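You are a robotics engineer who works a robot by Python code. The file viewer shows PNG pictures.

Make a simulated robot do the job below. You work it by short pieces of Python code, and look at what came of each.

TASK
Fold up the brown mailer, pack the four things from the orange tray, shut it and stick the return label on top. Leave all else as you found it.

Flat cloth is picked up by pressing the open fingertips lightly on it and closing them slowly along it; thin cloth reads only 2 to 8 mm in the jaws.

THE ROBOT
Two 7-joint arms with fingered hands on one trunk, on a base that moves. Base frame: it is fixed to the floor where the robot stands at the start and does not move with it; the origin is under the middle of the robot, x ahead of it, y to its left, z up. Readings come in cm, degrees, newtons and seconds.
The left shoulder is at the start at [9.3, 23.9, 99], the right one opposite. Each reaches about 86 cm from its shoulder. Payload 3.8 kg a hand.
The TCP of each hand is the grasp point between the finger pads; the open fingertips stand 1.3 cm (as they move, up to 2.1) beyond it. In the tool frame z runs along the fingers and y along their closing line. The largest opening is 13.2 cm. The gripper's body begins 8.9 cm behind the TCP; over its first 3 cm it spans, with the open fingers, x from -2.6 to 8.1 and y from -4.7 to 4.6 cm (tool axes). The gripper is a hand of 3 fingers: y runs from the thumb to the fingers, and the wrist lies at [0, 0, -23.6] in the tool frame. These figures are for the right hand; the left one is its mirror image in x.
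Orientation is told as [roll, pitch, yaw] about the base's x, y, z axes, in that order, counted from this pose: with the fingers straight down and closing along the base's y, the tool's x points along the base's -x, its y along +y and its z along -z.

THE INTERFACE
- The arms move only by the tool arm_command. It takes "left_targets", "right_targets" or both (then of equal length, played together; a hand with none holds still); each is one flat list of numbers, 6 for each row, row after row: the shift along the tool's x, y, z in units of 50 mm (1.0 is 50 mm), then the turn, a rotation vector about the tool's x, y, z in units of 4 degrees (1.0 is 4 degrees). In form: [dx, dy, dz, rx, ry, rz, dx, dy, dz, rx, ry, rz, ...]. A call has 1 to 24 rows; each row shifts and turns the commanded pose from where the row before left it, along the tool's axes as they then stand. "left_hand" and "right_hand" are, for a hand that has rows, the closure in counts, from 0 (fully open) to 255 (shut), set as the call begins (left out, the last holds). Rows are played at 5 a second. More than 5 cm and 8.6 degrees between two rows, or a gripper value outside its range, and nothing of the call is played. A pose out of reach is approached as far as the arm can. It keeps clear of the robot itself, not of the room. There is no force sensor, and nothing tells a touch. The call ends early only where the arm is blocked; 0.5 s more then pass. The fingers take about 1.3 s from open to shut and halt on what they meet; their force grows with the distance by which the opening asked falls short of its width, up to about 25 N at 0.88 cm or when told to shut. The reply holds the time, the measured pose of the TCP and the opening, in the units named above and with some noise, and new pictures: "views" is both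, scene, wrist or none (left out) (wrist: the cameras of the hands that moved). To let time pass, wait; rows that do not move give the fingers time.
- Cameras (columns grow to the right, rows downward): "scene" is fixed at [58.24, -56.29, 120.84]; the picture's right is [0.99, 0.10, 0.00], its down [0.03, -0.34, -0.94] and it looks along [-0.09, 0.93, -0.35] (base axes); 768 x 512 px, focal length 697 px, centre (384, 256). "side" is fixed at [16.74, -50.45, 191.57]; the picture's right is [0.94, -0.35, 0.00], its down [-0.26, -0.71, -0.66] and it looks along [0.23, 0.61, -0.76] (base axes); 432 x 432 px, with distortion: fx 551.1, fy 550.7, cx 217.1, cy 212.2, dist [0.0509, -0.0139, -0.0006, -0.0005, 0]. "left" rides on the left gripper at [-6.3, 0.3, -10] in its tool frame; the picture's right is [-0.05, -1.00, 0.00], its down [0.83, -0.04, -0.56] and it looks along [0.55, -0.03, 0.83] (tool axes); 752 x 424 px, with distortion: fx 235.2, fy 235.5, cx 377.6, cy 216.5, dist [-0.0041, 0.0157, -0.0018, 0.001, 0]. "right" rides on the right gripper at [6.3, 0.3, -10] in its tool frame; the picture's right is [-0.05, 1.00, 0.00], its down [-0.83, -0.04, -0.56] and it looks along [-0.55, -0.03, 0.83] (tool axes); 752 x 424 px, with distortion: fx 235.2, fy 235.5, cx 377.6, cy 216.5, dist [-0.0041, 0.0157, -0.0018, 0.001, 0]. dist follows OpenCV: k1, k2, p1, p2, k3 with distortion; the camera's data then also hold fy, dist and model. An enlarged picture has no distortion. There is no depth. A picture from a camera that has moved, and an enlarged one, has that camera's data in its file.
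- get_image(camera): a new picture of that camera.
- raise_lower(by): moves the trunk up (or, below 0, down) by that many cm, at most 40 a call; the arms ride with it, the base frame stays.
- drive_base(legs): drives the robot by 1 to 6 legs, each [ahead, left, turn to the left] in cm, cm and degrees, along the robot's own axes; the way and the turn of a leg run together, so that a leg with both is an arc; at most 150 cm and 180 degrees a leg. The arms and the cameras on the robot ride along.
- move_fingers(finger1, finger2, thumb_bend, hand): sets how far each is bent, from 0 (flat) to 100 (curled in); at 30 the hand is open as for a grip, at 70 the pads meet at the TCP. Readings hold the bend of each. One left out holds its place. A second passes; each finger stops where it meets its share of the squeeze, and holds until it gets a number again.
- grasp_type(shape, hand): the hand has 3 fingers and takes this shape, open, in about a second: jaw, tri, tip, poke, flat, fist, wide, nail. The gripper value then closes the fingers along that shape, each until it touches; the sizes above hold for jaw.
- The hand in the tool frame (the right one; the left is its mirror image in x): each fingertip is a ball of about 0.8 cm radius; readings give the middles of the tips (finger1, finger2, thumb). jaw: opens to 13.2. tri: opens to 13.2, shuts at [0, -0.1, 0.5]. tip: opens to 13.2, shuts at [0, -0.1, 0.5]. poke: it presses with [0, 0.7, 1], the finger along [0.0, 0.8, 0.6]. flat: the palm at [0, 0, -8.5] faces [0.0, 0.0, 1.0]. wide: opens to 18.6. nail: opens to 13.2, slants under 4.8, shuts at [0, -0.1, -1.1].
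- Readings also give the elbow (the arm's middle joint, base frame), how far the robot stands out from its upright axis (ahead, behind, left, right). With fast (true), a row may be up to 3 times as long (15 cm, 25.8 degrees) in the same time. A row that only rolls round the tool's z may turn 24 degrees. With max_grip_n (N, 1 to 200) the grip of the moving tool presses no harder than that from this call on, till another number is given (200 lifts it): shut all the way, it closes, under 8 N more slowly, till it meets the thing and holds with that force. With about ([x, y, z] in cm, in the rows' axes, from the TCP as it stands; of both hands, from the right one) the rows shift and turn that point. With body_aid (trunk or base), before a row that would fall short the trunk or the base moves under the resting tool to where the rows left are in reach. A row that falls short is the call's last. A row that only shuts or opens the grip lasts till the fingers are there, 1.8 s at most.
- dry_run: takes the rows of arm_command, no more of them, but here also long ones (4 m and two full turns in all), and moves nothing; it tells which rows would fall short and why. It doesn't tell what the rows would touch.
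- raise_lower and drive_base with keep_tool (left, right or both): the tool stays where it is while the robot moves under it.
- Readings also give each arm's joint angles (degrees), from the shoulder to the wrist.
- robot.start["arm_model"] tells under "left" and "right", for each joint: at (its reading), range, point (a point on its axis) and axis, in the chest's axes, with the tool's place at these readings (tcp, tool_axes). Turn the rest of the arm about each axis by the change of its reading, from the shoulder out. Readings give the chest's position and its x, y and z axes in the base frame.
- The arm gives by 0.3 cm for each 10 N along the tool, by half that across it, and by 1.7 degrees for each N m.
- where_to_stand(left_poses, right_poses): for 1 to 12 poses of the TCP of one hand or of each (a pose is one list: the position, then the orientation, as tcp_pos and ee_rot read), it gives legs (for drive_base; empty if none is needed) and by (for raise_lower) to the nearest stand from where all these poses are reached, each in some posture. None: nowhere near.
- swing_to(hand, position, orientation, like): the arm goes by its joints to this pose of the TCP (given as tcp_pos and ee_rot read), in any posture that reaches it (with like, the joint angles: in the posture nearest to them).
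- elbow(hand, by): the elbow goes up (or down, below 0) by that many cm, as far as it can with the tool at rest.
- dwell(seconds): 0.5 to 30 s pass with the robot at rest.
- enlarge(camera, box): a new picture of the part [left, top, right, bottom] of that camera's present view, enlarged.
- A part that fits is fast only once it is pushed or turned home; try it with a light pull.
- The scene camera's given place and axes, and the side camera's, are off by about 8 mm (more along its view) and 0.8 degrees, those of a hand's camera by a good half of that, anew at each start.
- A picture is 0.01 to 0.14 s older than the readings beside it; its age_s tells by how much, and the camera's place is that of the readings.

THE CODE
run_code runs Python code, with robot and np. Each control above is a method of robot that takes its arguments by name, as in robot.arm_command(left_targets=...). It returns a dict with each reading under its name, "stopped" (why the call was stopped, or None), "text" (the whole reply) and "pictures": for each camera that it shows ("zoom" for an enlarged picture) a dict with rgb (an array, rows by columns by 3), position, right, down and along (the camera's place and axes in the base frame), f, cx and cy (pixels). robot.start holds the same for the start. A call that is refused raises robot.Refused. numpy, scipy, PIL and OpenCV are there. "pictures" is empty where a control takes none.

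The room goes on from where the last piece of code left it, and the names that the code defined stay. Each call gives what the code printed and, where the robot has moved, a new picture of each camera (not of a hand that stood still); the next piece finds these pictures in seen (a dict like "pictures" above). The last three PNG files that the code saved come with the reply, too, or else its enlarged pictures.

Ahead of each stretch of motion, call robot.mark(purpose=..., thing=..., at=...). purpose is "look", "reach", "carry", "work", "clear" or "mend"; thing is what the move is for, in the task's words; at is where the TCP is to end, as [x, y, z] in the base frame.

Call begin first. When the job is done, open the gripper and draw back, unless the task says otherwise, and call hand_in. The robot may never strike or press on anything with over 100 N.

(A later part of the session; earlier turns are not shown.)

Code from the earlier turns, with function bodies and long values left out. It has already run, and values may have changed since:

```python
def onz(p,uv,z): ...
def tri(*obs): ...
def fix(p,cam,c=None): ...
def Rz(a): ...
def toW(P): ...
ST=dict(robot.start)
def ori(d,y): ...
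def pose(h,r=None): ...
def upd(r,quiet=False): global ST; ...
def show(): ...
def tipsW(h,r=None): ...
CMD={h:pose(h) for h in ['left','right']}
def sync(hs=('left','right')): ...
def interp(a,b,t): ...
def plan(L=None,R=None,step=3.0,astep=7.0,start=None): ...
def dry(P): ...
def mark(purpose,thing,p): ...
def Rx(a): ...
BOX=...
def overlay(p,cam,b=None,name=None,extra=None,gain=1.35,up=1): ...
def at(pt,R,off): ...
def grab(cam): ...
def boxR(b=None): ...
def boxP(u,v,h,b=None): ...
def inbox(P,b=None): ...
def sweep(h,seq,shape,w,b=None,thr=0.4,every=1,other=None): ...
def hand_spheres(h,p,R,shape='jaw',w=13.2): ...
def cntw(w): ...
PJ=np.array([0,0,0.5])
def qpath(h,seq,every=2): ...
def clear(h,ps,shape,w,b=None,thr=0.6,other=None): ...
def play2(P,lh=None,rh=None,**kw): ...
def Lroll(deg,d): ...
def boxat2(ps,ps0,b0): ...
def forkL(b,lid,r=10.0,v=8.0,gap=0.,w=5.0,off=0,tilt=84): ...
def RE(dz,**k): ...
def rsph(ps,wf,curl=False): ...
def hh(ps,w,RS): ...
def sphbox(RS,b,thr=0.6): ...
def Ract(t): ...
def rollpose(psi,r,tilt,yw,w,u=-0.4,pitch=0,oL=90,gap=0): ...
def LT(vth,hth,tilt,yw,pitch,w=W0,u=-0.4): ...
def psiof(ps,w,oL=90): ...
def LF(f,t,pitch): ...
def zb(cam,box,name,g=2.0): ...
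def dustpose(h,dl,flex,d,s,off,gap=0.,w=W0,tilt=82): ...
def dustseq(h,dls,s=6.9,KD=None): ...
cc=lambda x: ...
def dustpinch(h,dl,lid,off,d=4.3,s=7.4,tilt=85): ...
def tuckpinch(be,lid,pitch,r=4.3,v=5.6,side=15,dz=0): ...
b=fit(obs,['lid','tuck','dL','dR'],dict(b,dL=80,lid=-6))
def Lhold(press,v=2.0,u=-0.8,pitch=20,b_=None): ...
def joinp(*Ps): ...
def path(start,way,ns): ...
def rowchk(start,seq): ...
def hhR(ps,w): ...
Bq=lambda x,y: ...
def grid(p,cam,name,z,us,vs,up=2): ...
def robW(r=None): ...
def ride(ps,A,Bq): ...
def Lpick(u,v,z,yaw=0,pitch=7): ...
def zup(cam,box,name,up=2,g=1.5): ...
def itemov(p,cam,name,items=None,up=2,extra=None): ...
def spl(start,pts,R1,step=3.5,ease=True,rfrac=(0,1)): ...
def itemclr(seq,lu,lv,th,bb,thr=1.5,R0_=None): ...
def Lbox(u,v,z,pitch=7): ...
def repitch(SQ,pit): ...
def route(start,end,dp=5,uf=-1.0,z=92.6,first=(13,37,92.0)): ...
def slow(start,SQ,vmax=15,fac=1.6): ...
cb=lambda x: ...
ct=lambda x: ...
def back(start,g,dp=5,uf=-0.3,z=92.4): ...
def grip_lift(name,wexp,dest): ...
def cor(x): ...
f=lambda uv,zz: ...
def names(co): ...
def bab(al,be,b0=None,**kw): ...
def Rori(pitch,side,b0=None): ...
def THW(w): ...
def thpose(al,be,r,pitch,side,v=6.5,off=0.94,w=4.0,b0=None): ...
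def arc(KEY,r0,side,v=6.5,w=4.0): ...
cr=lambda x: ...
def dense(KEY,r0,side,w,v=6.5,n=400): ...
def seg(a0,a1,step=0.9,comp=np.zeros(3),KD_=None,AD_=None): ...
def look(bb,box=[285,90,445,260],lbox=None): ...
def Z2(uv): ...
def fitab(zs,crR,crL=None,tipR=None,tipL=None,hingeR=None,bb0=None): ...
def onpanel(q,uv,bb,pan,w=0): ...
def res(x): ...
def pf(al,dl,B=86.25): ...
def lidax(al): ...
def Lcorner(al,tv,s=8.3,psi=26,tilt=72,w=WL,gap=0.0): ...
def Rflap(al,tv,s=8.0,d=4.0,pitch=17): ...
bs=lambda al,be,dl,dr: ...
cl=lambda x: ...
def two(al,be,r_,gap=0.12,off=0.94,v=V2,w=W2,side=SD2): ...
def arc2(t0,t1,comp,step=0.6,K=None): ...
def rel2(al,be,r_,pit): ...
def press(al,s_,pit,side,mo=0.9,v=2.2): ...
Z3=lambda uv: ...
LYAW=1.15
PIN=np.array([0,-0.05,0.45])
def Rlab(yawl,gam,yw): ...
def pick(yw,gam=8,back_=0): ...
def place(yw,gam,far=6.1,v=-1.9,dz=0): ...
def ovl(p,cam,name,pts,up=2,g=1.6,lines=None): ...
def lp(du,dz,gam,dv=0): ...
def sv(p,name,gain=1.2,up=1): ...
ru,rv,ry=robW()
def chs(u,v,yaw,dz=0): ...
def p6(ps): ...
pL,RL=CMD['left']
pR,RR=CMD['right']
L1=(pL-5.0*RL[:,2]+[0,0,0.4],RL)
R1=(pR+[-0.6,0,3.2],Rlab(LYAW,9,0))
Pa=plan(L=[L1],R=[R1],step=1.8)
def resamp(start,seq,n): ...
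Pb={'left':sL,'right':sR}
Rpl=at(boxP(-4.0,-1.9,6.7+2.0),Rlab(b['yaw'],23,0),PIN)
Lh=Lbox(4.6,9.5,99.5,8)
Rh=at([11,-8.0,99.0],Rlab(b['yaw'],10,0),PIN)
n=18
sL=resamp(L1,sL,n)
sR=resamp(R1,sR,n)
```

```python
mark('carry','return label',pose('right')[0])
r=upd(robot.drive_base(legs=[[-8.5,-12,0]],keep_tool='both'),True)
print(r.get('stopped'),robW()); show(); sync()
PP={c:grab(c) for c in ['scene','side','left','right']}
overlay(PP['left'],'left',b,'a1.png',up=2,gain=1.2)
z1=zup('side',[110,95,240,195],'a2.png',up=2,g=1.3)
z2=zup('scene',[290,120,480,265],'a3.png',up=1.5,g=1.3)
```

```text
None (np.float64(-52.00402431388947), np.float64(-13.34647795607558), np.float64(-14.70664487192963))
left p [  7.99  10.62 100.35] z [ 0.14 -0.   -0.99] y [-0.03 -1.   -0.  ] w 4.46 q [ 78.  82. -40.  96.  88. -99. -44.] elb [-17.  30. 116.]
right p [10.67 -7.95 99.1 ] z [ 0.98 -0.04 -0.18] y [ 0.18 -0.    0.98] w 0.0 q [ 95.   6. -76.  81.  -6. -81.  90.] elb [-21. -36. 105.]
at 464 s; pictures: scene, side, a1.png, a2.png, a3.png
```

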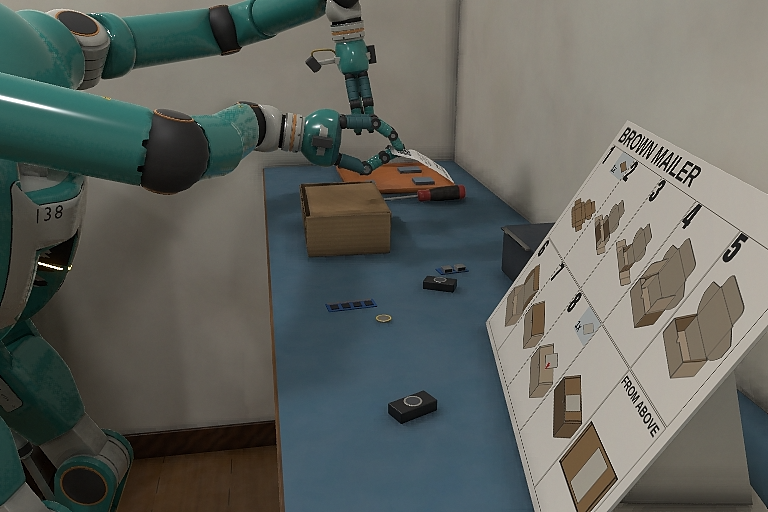

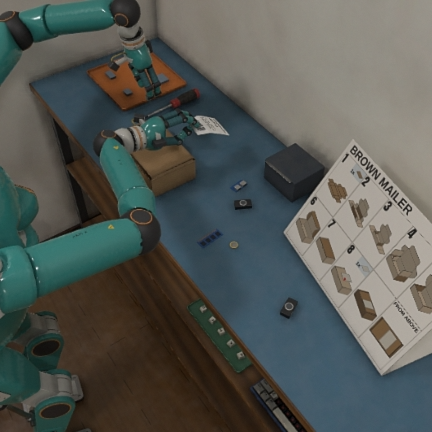

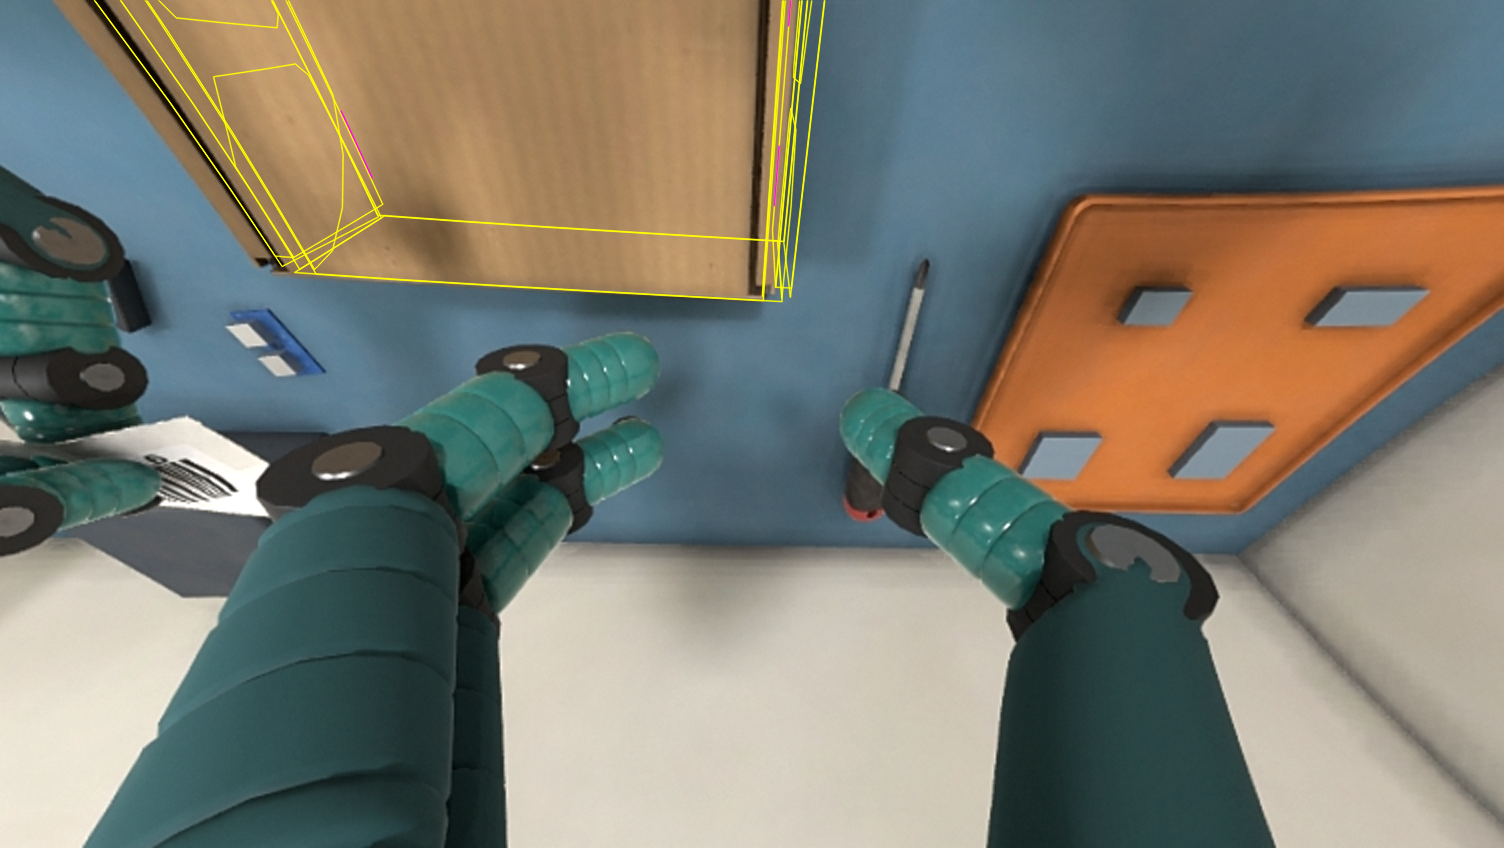

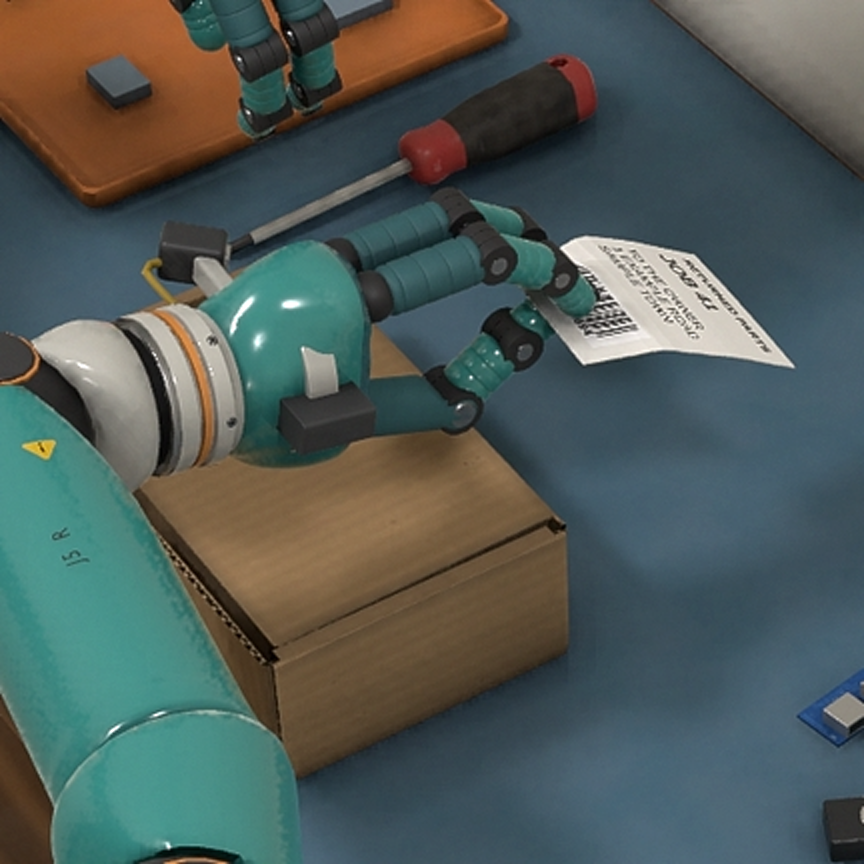

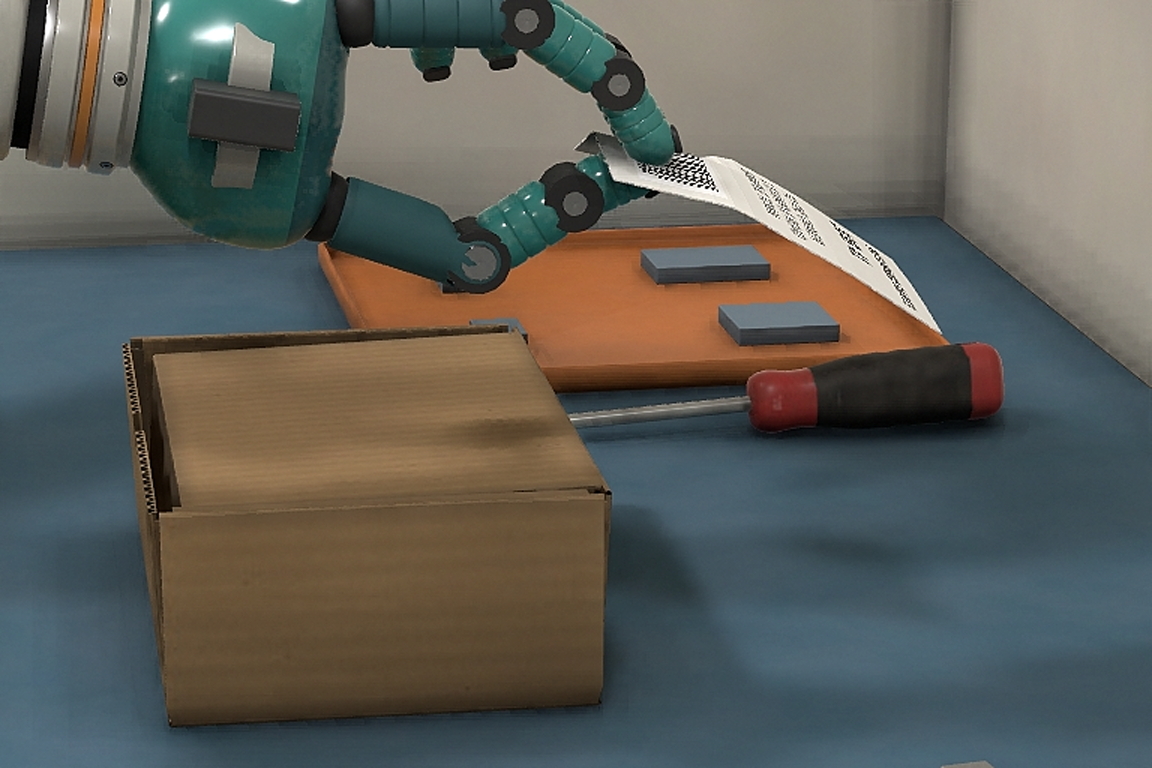

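```python
Z15=lambda uv:(np.array(uv,float)+.5)/1.5-.5
qs=fix(z2,'scene'); qd=fix(z1,'side'); ql=fix(PP['left'],'left'); qr=fix(PP['right'],'right')
def TT(name,*o):
    X,e=tri(*o); X=toW(X); print(name,X,'box',inbox(X,b),'res',e); return X
TT('lidBR',(qs,Z15((606,489))),(qd,Z2((553,519))),(ql,Z2((278,272))))
TT('lidFR',(qs,Z15((181,507))),(qd,Z2((276,643))))
TT('lidBL',(qs,Z15((520,334))),(ql,Z2((751,297))))
TT('wallTB',(qs,Z15((604,497))),(qd,Z2((566,533))),(ql,Z2((258,264))))
TT('wallTF',(qs,Z15((160,517))),(qd,Z2((274,668))))
TT('wallBB',(qs,Z15((600,704))),(qd,Z2((567,652))))
X=toW(onz(qs,Z15((153,355)),88.75)); print('lidFL',X,inbox(X,b))
pR,RR=pose('right')
for nm,o in (('farR',((qs,Z15((941,335))),(qd,Z2((794,367))))),('farL',((qs,Z15((893,262))),(qd,Z2((697,254))),(qr,(351,110)))),('nearR',((qs,Z15((613,181))),(qd,Z2((583,363))))),('r1',((qs,Z15((735,208))),(qd,Z2((655,349))))),('nearL',((qs,Z15((575,148))),(ql,Z2((188,418)))))):
    X=TT(nm,*o); print('    rel pinch',Rz(b['yaw']).T@(X-(pR+RR@PIN)))
overlay(z2,'scene',b,'a1.png',up=1.5,gain=1.3)
overlay(PP['right'],'right',b,'a2.png',up=2,gain=1.3)
z3=zup('scene',[385,135,460,195],'a3.png',up=1.5,g=1.2)
```

```text
lidBR [ 9.64 -9.58 89.18] box [  6.84 -10.69   6.98] res [0.21 0.21 0.14]
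lidFR [-3.23 -8.76 88.86] box [ -6.04 -10.27   6.66] res [0.06 0.06]
lidBL [10.24 10.21 88.98] box [6.83 9.11 6.78] res [0.02 0.02]
wallTB [  9.5  -10.4   89.08] box [  6.73 -11.51   6.88] res [0.1  0.1  0.06]
wallTF [-3.98 -9.92 88.91] box [ -6.75 -11.46   6.71] res [0.02 0.02]
wallBB [  9.5  -10.13  82.16] box [  6.73 -11.24  -0.04] res [0.02 0.02]
lidFL [-2.88 10.29 88.75] [-6.29  8.78  6.55]
farR [ 19.62 -11.92  94.04] box [ 16.89 -12.72  11.84] res [0.03 0.03]
    rel pinch [ 8.63 -3.69 -4.93]
farL [20.   -4.67 94.77] box [17.05 -5.46 12.57] res [0.17 0.04 0.13]
    rel pinch [ 8.79  3.57 -4.2 ]
nearR [  9.57 -11.76  99.08] box [  6.85 -12.87  16.88] res [0.06 0.06]
    rel pinch [-1.42 -3.84  0.11]
r1 [ 13.15 -11.61  98.04] box [ 10.42 -12.61  15.84] res [0.09 0.09]
    rel pinch [ 2.16 -3.58 -0.93]
nearL [ 9.6  -4.97 98.71] box [ 6.66 -6.08 16.51] res [0.03 0.03]
    rel pinch [-1.6   2.94 -0.26]
at 464 s; pictures: a1.png, a2.png, a3.png
```

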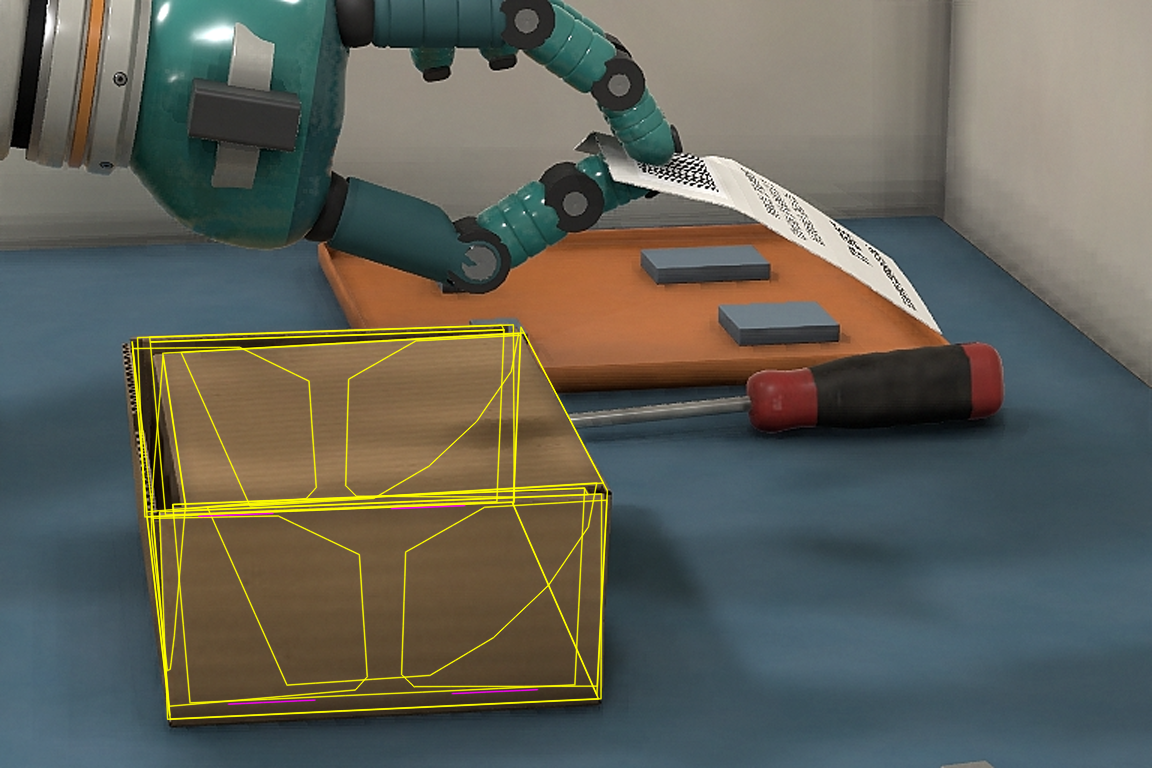

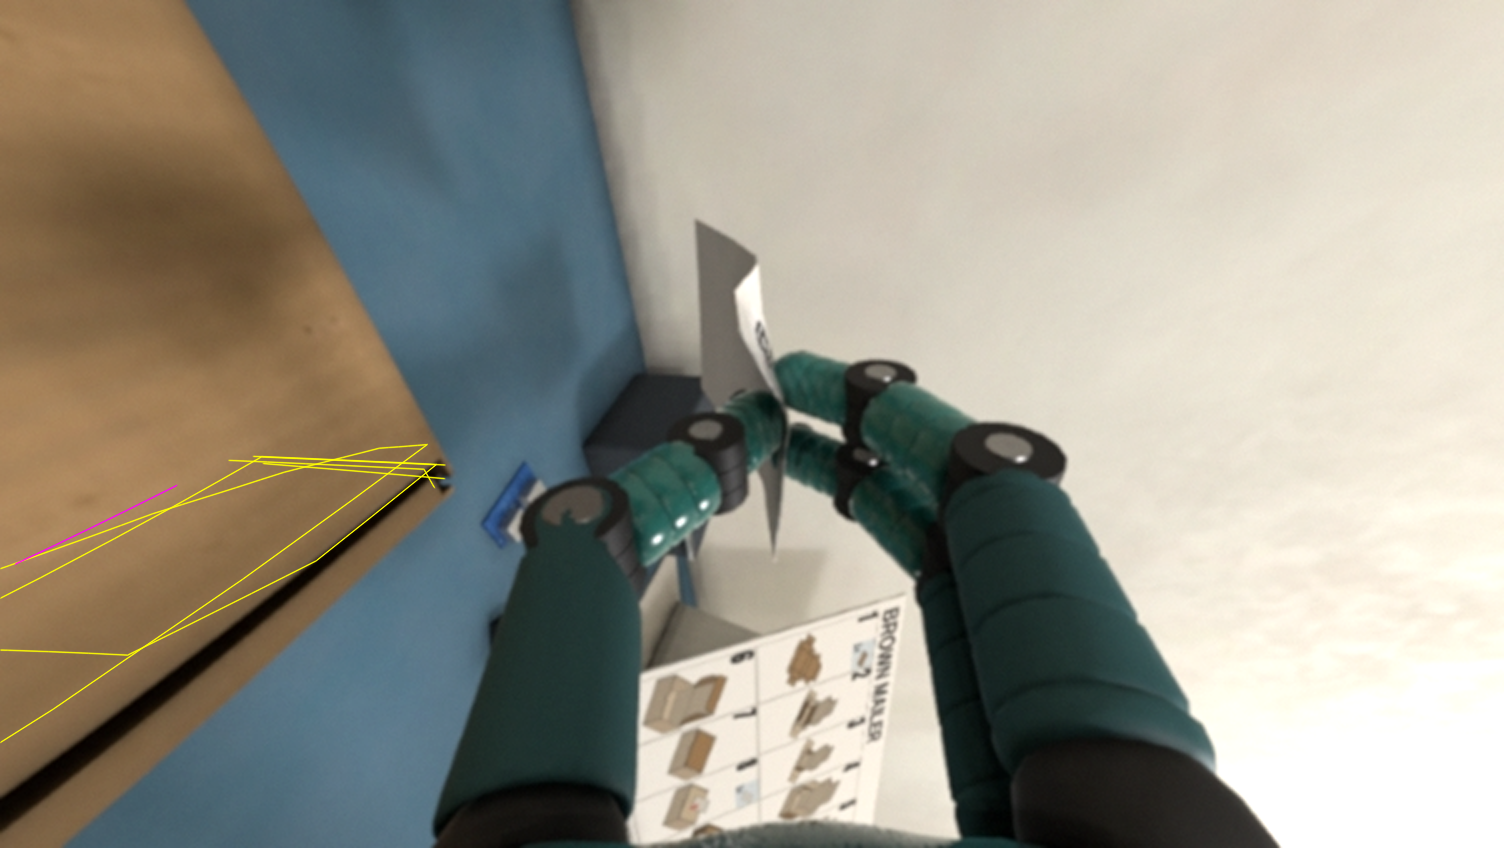

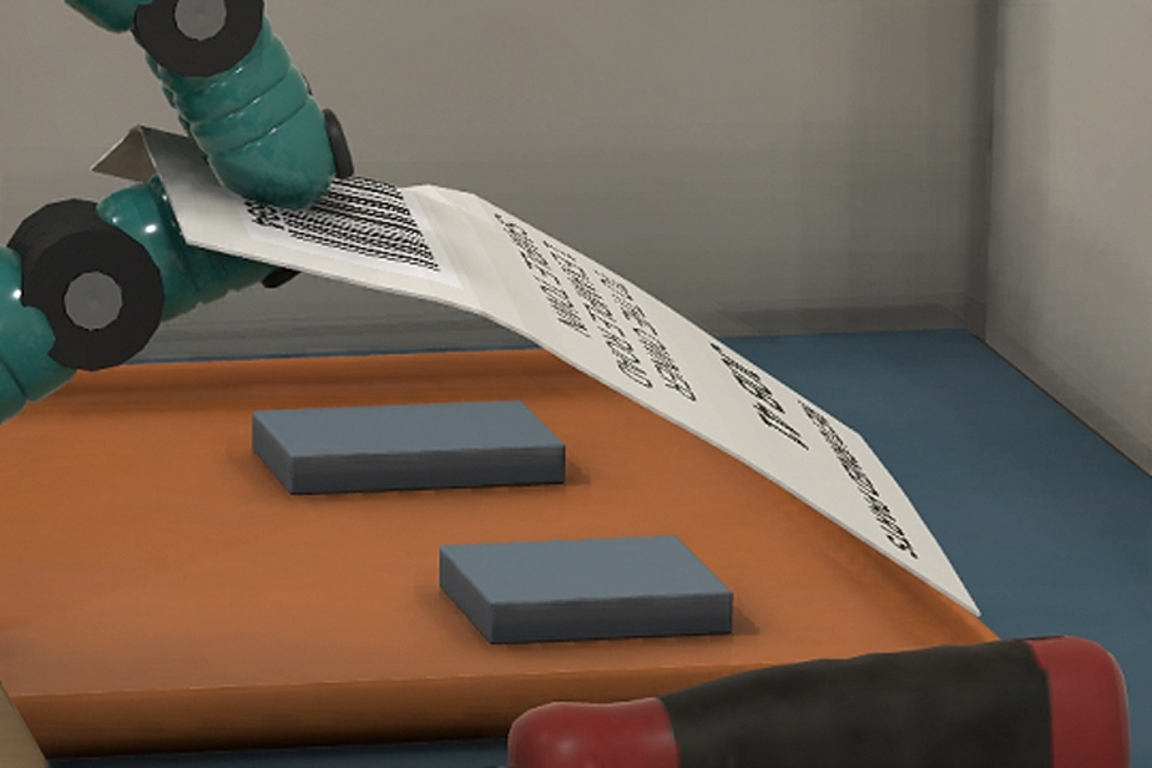

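```python
pc=boxP(-0.05,-0.7,0,b); b=dict(b,u=pc[0],v=pc[1],yaw=b['yaw']+0.3); BOX.update(b)
def Rpin(u,h,gam,v=-1.9): return at(boxP(u,v,h,b),Rlab(b['yaw'],gam,0),PIN)
for u,h,g in ((-2.6,11.6,12),(-3.0,10.7,19),(-3.35,9.8,24),(-3.35,9.8,28),(-3.3,9.9,27),(-3.45,9.5,30)):
    print(u,h,g,clear('right',Rpin(u,h,g),'wide',0,b,thr=2.0))
sync()
Rh=Rpin(-2.6,12.9,12); Lh=Lbox(4.3,-1.9,95.0,0)
sR=spl(CMD['right'],[(CMD['right'][0]+Rh[0])/2+[0,0.3,1.0],Rh[0]],Rh[1],step=1.0)
sL=spl(CMD['left'],[Lh[0]+[0.2,5,3.6],Lh[0]],Lh[1],step=1.0)
sR=resamp(CMD['right'],sR,9); sR=sR+[sR[-1]]*3; sL=resamp(CMD['left'],sL,9); sL=[CMD['left']]*2+[interp(CMD['left'],sL[0],.5)]+sL
print(rowchk(CMD['right'],sR),rowchk(CMD['left'],sL))
sweep('left',sL,'wide',4.4,b,thr=1,other=[('right',*x,'wide',0) for x in sR])
sweep('right',sR,'wide',0,b,thr=1)
for l,r_ in zip(sL,sR):
    pin=r_[0]+r_[1]@PIN
    Ls=np.array([pin+boxR(b)@[a,v,z] for a,z in ((0,0),(2.2,-.7),(4,-1.6),(5.6,-2.5),(7.2,-3.4),(8.7,-4.4)) for v in (-3.8,-2,0,2,3.8)])
    C,rr,N=hand_spheres('left',l[0],l[1],'wide',4.4); print(round((np.linalg.norm(C[:,None]-Ls[None],axis=-1).min(1)-rr).min(),1),end=' ')
Pc={'left':sL,'right':sR}; dry(Pc)
```

```text
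-2.6 11.6 12 {'F': ('th_m', 0.6), 'lid': ('th_m', 1.35), 'tuck': ('th_m', 1.35)}
-3.0 10.7 19 {'F': ('th_m', 0.73), 'lid': ('th_m', 1.17), 'tuck': ('th_m', 1.17)}
-3.35 9.8 24 {'F': ('th_m', 0.31), 'lid': ('th_d', 0.49), 'tuck': ('th_d', 0.52)}
-3.35 9.8 28 {'F': ('th_m', 0.54), 'lid': ('th_d', 0.65), 'tuck': ('th_d', 0.67)}
-3.3 9.9 27 {'F': ('th_m', 0.58), 'lid': ('th_d', 0.71), 'tuck': ('th_d', 0.73)}
-3.45 9.5 30 {'F': ('th_m', 0.36), 'lid': ('th_d', 0.44), 'tuck': ('th_d', 0.44)}
(np.float64(1.6), np.float64(0.2)) (np.float64(1.6), np.float64(0.9))
   left 6 {'other': ('f1_d', 2.94)}
9.4 8.5 7.2 5.9 4.2 3.0 2.6 3.5 3.8 3.0 2.0 1.6 every row is in reach
left fingertips at the last pose, as now bent (base frame): [[44.8, 58.1, 94.8], [47.1, 58.7, 94.8], [44.5, 64.2, 94.9]]
right fingertips at the last pose, as now bent (base frame): [[38.4, 60.9, 95.7], [38.9, 58.6, 95.6], [38.3, 59.6, 94.6]]
at 464 s; pictures: scene, side
```

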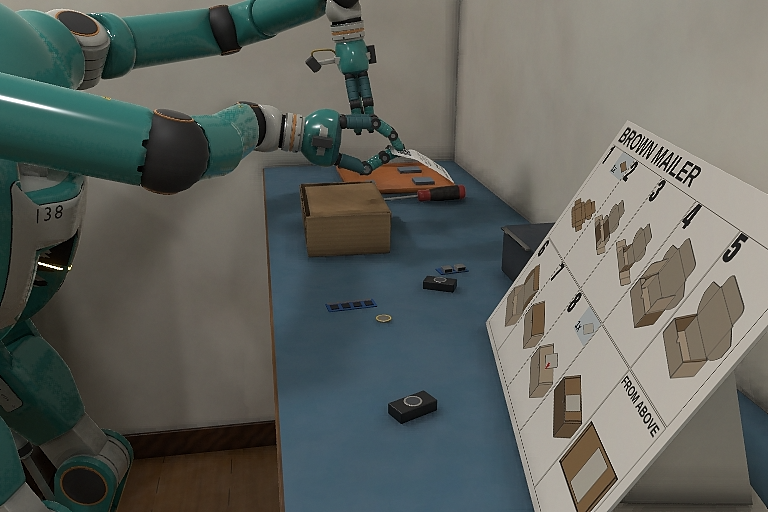

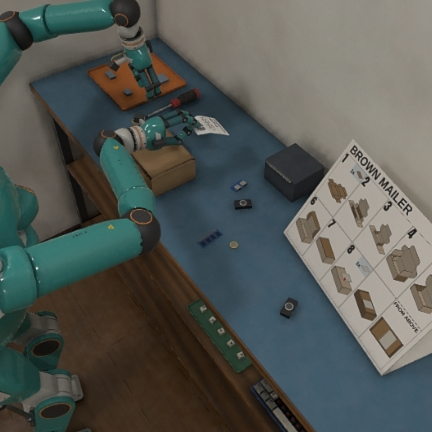

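```python
mark('carry','return label',Rh[0])
r=play2(Pc)
PP={c:grab(c) for c in ['left','right']}
tg=[boxP(u,v,6.83,b) for u in (6.05,-5.4) for v in (1.9,-5.7)]
overlay(PP['left'],'left',b,'a1.png',up=2,gain=1.2,extra=tg)
z1=zup('side',[115,115,215,205],'a2.png',up=2,g=1.3)
z2=zup('scene',[290,145,420,245],'a3.png',up=1.5,g=1.3)
ovl(z1,'side','a2.png',tg,up=2,g=1.3); ovl(z2,'scene','a3.png',tg,up=1.5,g=1.3)
```

```text
left p [ 7.26 -1.37 95.36] z [-0.  0. -1.] y [-0.03 -1.   -0.  ] w 4.46 q [  87.   64.  -51.   88.   87. -102.  -34.] elb [-11.  22. 113.]
right p [-0.03 -1.02 95.14] z [ 0.98 -0.02 -0.21] y [ 0.21 -0.01  0.98] w 0.0 q [ 91.  -5. -81.  87. -10. -96.  93.] elb [-23. -30. 102.]
 err left [-0.05  0.02 -0.14] 0.2
 err right [-0.01  0.18 -0.1 ] 0.2
at 467 s; pictures: scene, right, left, side, a1.png, a2.png, a3.png
```

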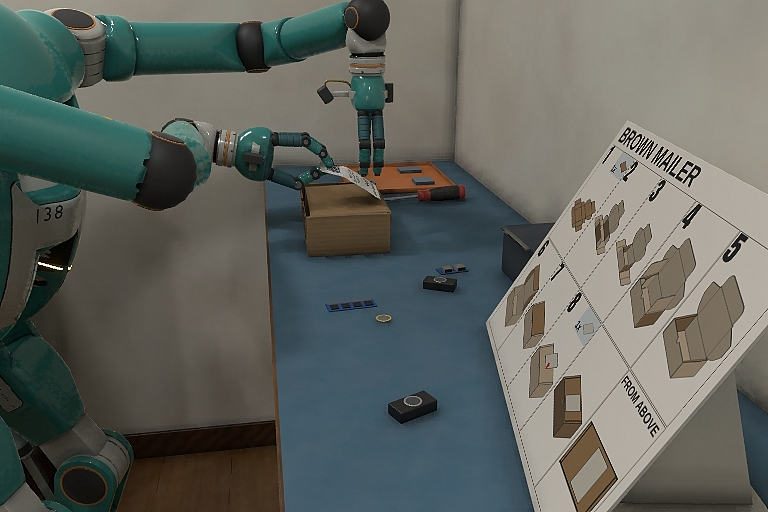

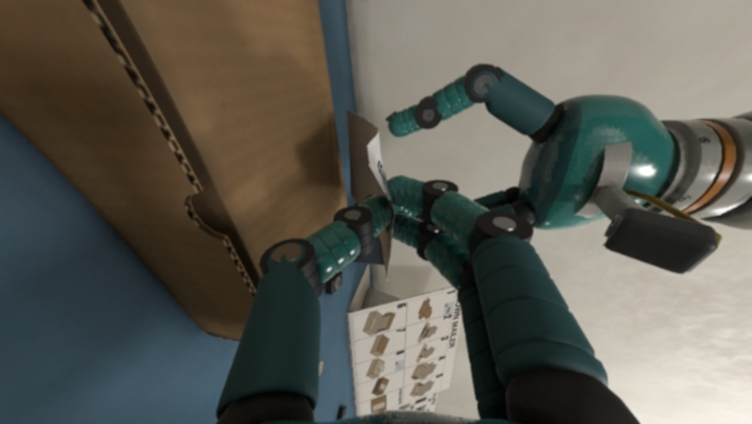

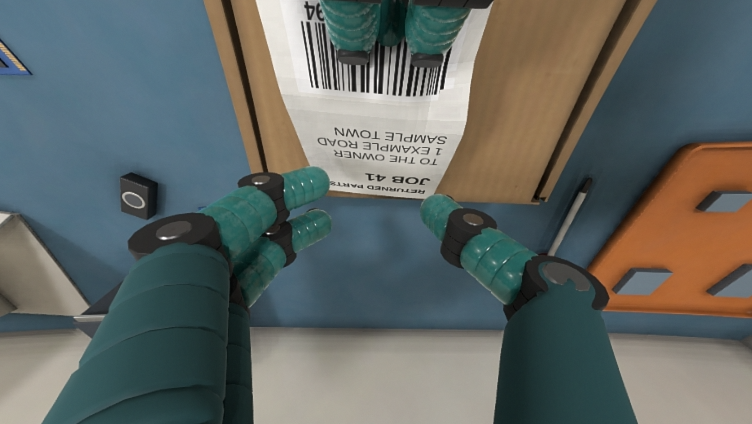

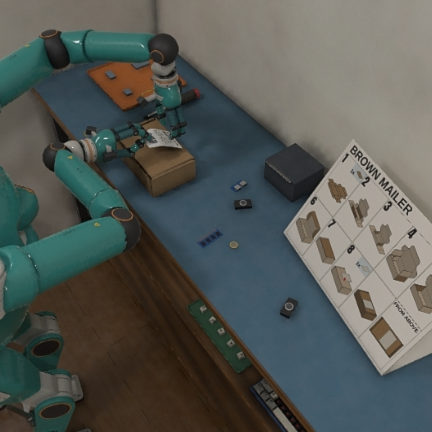

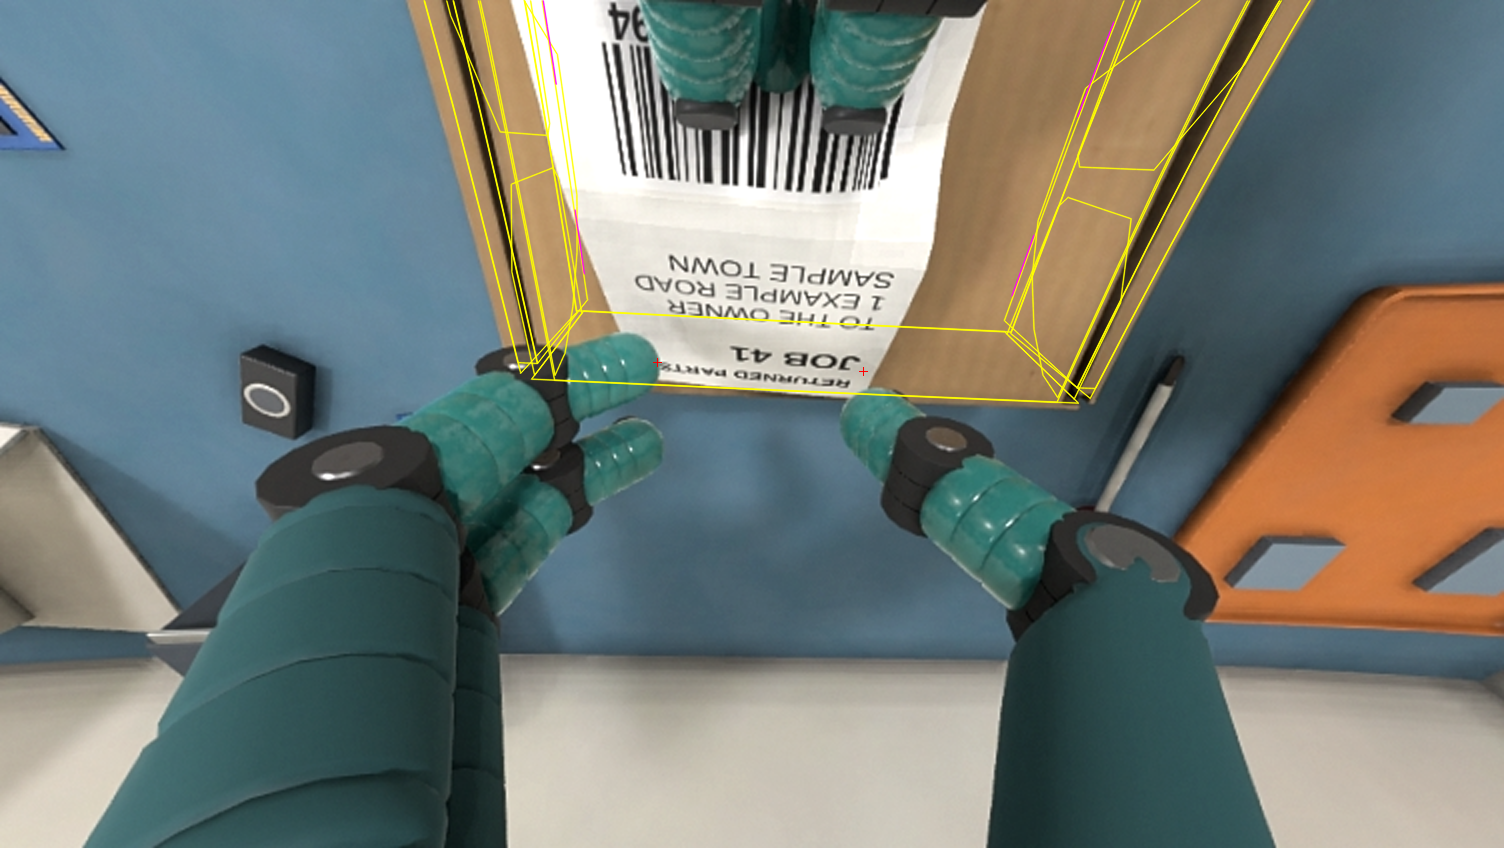

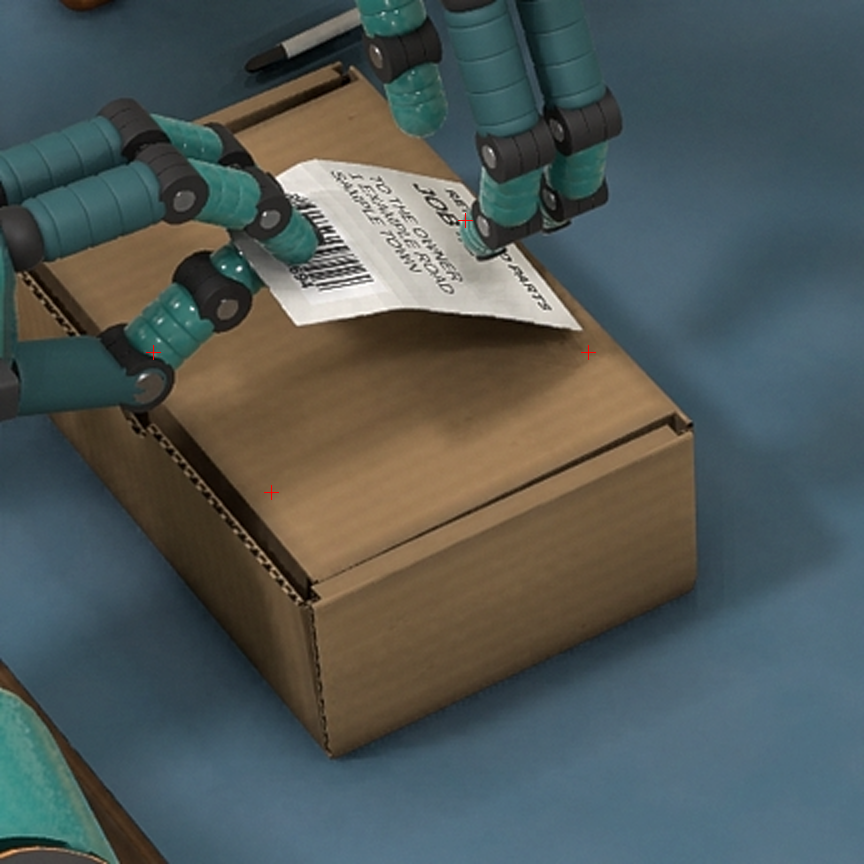

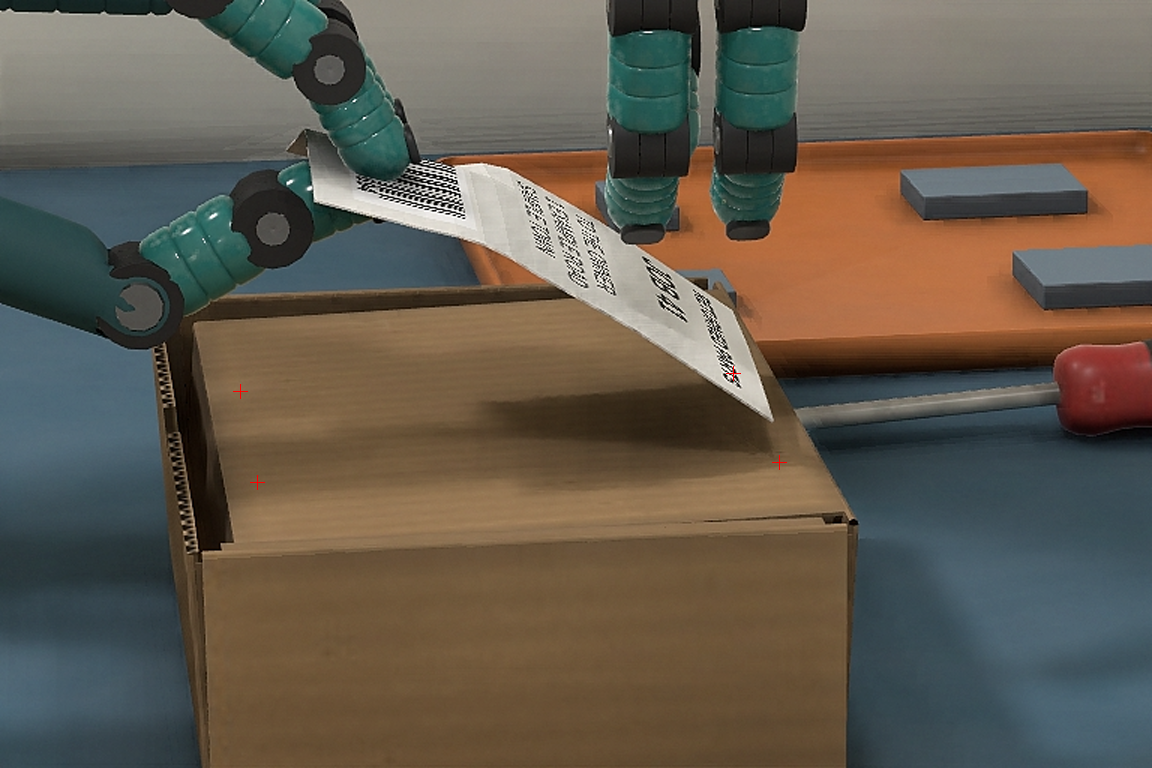

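```python
qs=fix(z2,'scene'); qd=fix(z1,'side'); ql=fix(PP['left'],'left'); qr=fix(PP['right'],'right')
TT('farR',(qs,Z15((773,421))),(qd,Z2((582,330))))
TT('farL',(qs,Z15((733,312))),(qr,(348,111)))
TT('lidBR',(qs,Z15((850,513))),(qd,Z2((690,422))))
TT('lidFR',(qs,Z15((233,541))),(qd,Z2((317,584))))
TT('lidBL',(qs,Z15((718,283))),(qd,Z2((355,68))),(ql,Z2((1078,408))))
for nm,uv,z in (('FL',(193,322),88.8),): X=toW(onz(qs,Z15(uv),z)); print(nm,inbox(X,b))
print('pinch',inbox(pose('right')[0]+pose('right')[1]@PIN,b)); print(inbox(tipsW('left'),b))
TT('Ltip f',(qs,Z15((643,243))),(qd,Z2((490,258))))
```

```text
farR [ 8.86 -5.1  89.93] box [ 5.94 -5.57  7.73] res [0.01 0.01]
farL [ 9.14  2.27 90.48] box [6.04 1.81 8.28] res [0.04 0.04]
lidBR [ 9.71 -9.88 89.17] box [  6.93 -10.32   6.97] res [0.02 0.02]
lidFR [-3.33 -9.12 88.98] box [-6.13 -9.9   6.78] res [0.02 0.02]
lidBL [10.25 10.85 89.12] box [ 6.92 10.41  6.92] res [0.12 0.09 0.18]
FL [-6.19  9.38  6.6 ]
pinch [-2.62 -1.72 12.8 ]
[[ 3.05 -4.85 12.66]
 [ 5.48 -4.78 12.61]
 [ 4.28  1.25 12.77]]
Ltip f [ 6.09 -4.48 93.88] box [ 3.16 -5.02 11.68] res [0. 0.]
at 467 s; pictures: none, as the robot has not moved
```

```python
def Lpr(u,h,v=-1.9,roll=-1.2): return at(boxP(u,v,h,b),boxR(b)@Rx(roll)@ori([0,0,-1],[0,-1,0]),PJ)
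t_=Lpr(4.3,8.7); print(inbox(t_[0]+t_[1]@[0,-3.05,.5],b),inbox(t_[0]+t_[1]@[0,3.05,.5],b))
Pd=plan(L=[Lpr(4.3,11.8),Lpr(4.3,10.3),Lpr(4.3,8.9)],R=[Rpin(-2.55,11.75,12,-1.95),Rpin(-2.92,10.8,19,-1.95),Rpin(-3.22,9.95,27,-1.95)],step=0.6,astep=3.5)
print(len(Pd['left']))
sweep('right',Pd['right'],'wide',0,b,thr=0.4,other=[('left',*x,'wide',4.4) for x in Pd['left']])
mark('carry','return label',Pd['right'][-1][0])
r=play2(Pd)
PP={c:grab(c) for c in ['left','right']}
z1=zup('side',[115,115,215,205],'a2.png',up=2,g=1.3)
z2=zup('scene',[290,145,420,245],'a3.png',up=1.5,g=1.3)
ovl(z1,'side','a2.png',tg,up=2,g=1.3); ovl(z2,'scene','a3.png',tg,up=1.5,g=1.3)
```

```text
[4.3  1.15 8.64] [ 4.3  -4.95  8.76]
8
left p [ 7.39 -1.25 91.24] z [-0.   -0.02 -1.  ] y [-0.03 -1.    0.02] w 4.46 q [ 83.  63. -51.  89.  85. -97. -34.] elb [-11.  22. 111.]
right p [-0.65 -1.08 92.42] z [ 0.89 -0.02 -0.45] y [ 0.45 -0.01  0.89] w 0.0 q [ 90.  -5. -74.  87.   2. -96.  87.] elb [-23. -30. 101.]
 err left [ 0.08  0.13 -0.36] 0.3
 err right [-0.06  0.15  0.02] 0.4
at 469 s; pictures: scene, right, left, side, a2.png, a3.png
```

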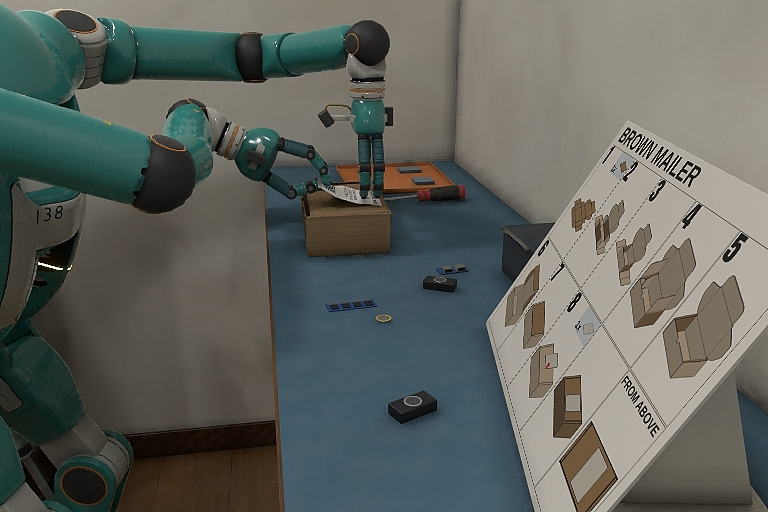

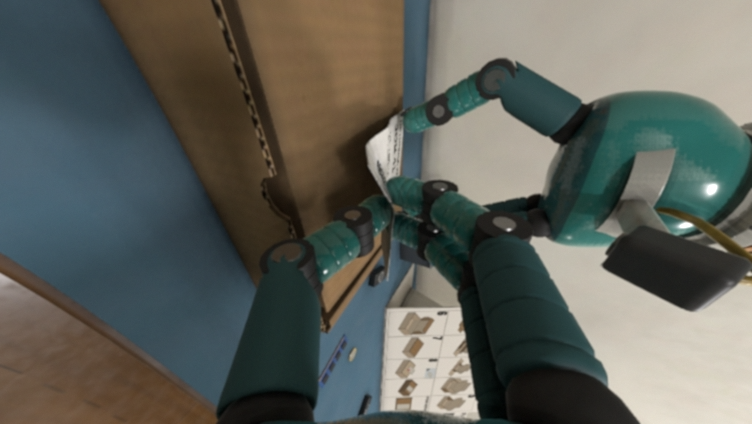

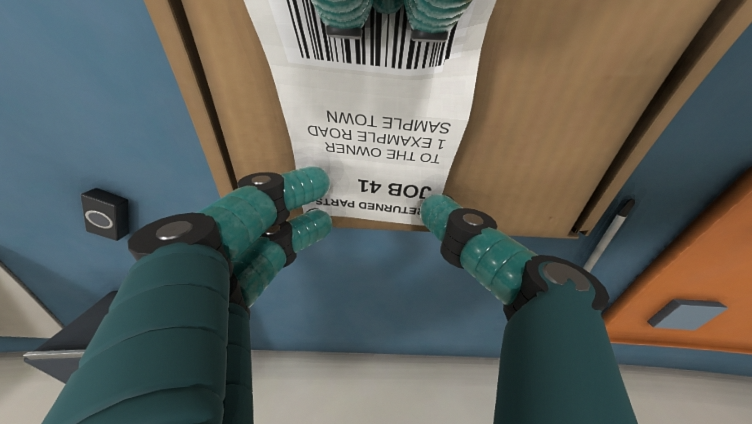

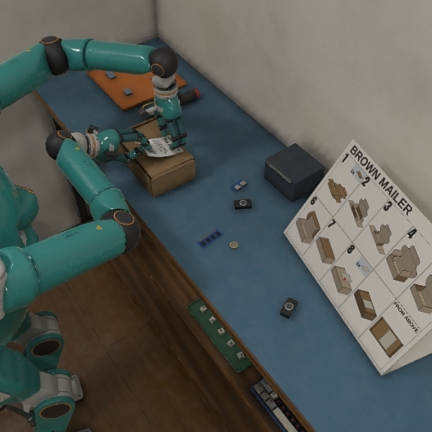

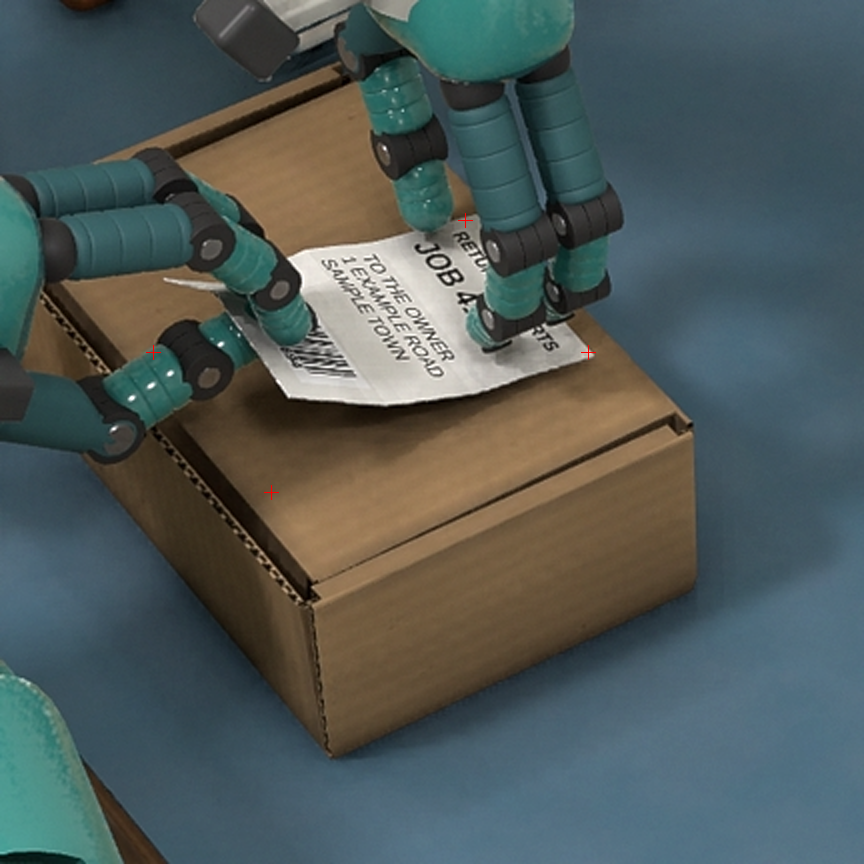

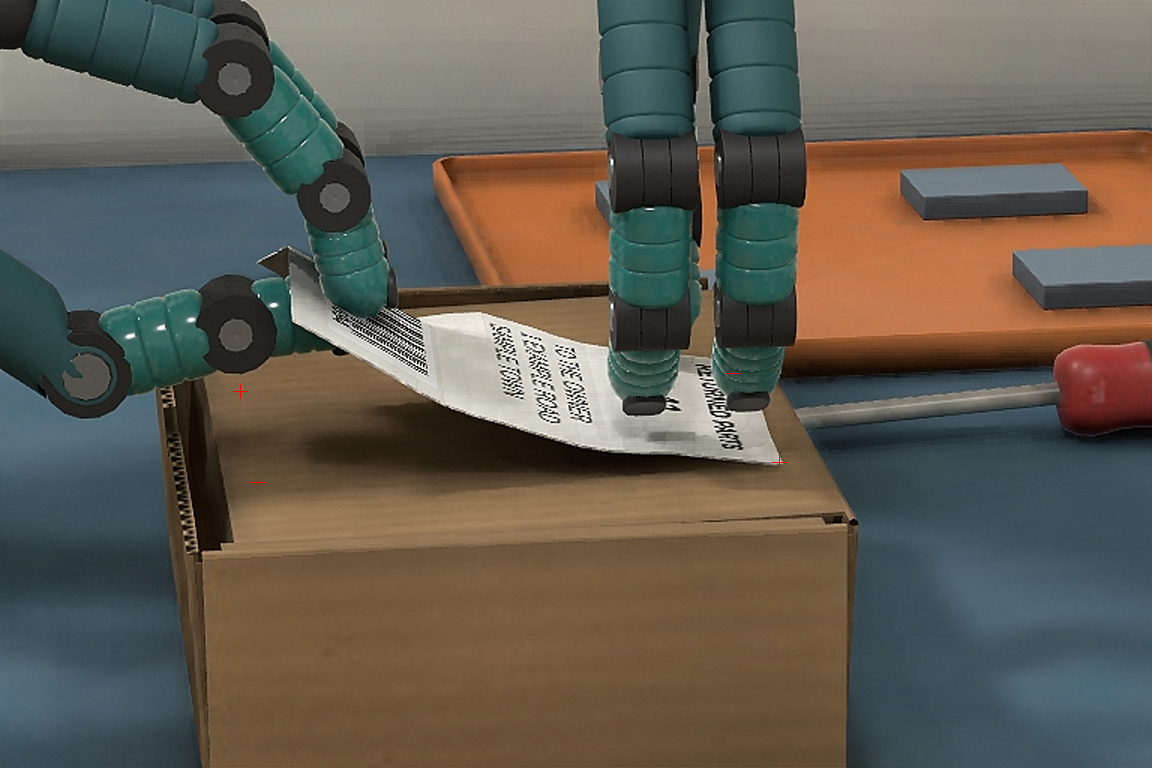

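```python
t_=Lpr(4.2,8.0,-2.0)
mark('work','return label',t_[0])
r=play2(plan(L=[t_],step=0.35),max_grip_n=200)
print(inbox(tipsW('left'),b),ST['left_bend'],ST['left_fingertips'])
z1=zup('side',[135,120,205,190],'a2.png',up=2,g=1.3)
z2=zup('scene',[295,160,405,230],'a3.png',up=1.5,g=1.3)
```

```text
left p [ 7.13 -1.52 90.38] z [-0.01 -0.02 -1.  ] y [-0.03 -1.    0.02] w 4.46 q [ 82.  63. -52.  89.  84. -96. -34.] elb [-11.  22. 111.]
right p [-0.65 -1.09 92.41] z [ 0.89 -0.02 -0.45] y [ 0.45 -0.01  0.89] w 0.0 q [ 90.  -5. -74.  87.   2. -96.  87.] elb [-23. -31. 101.]
 err left [-0.08 -0.04 -0.32] 0.4
[[ 2.91 -5.01  7.74]
 [ 5.34 -4.95  7.69]
 [ 4.15  1.09  7.72]] [57.0, 57.0, 56.0] [[-1.2, 2.97, 0.5], [1.23, 2.9, 0.54], [0.02, -3.13, 0.4]]
at 470 s; pictures: scene, left, side, a2.png, a3.png
```

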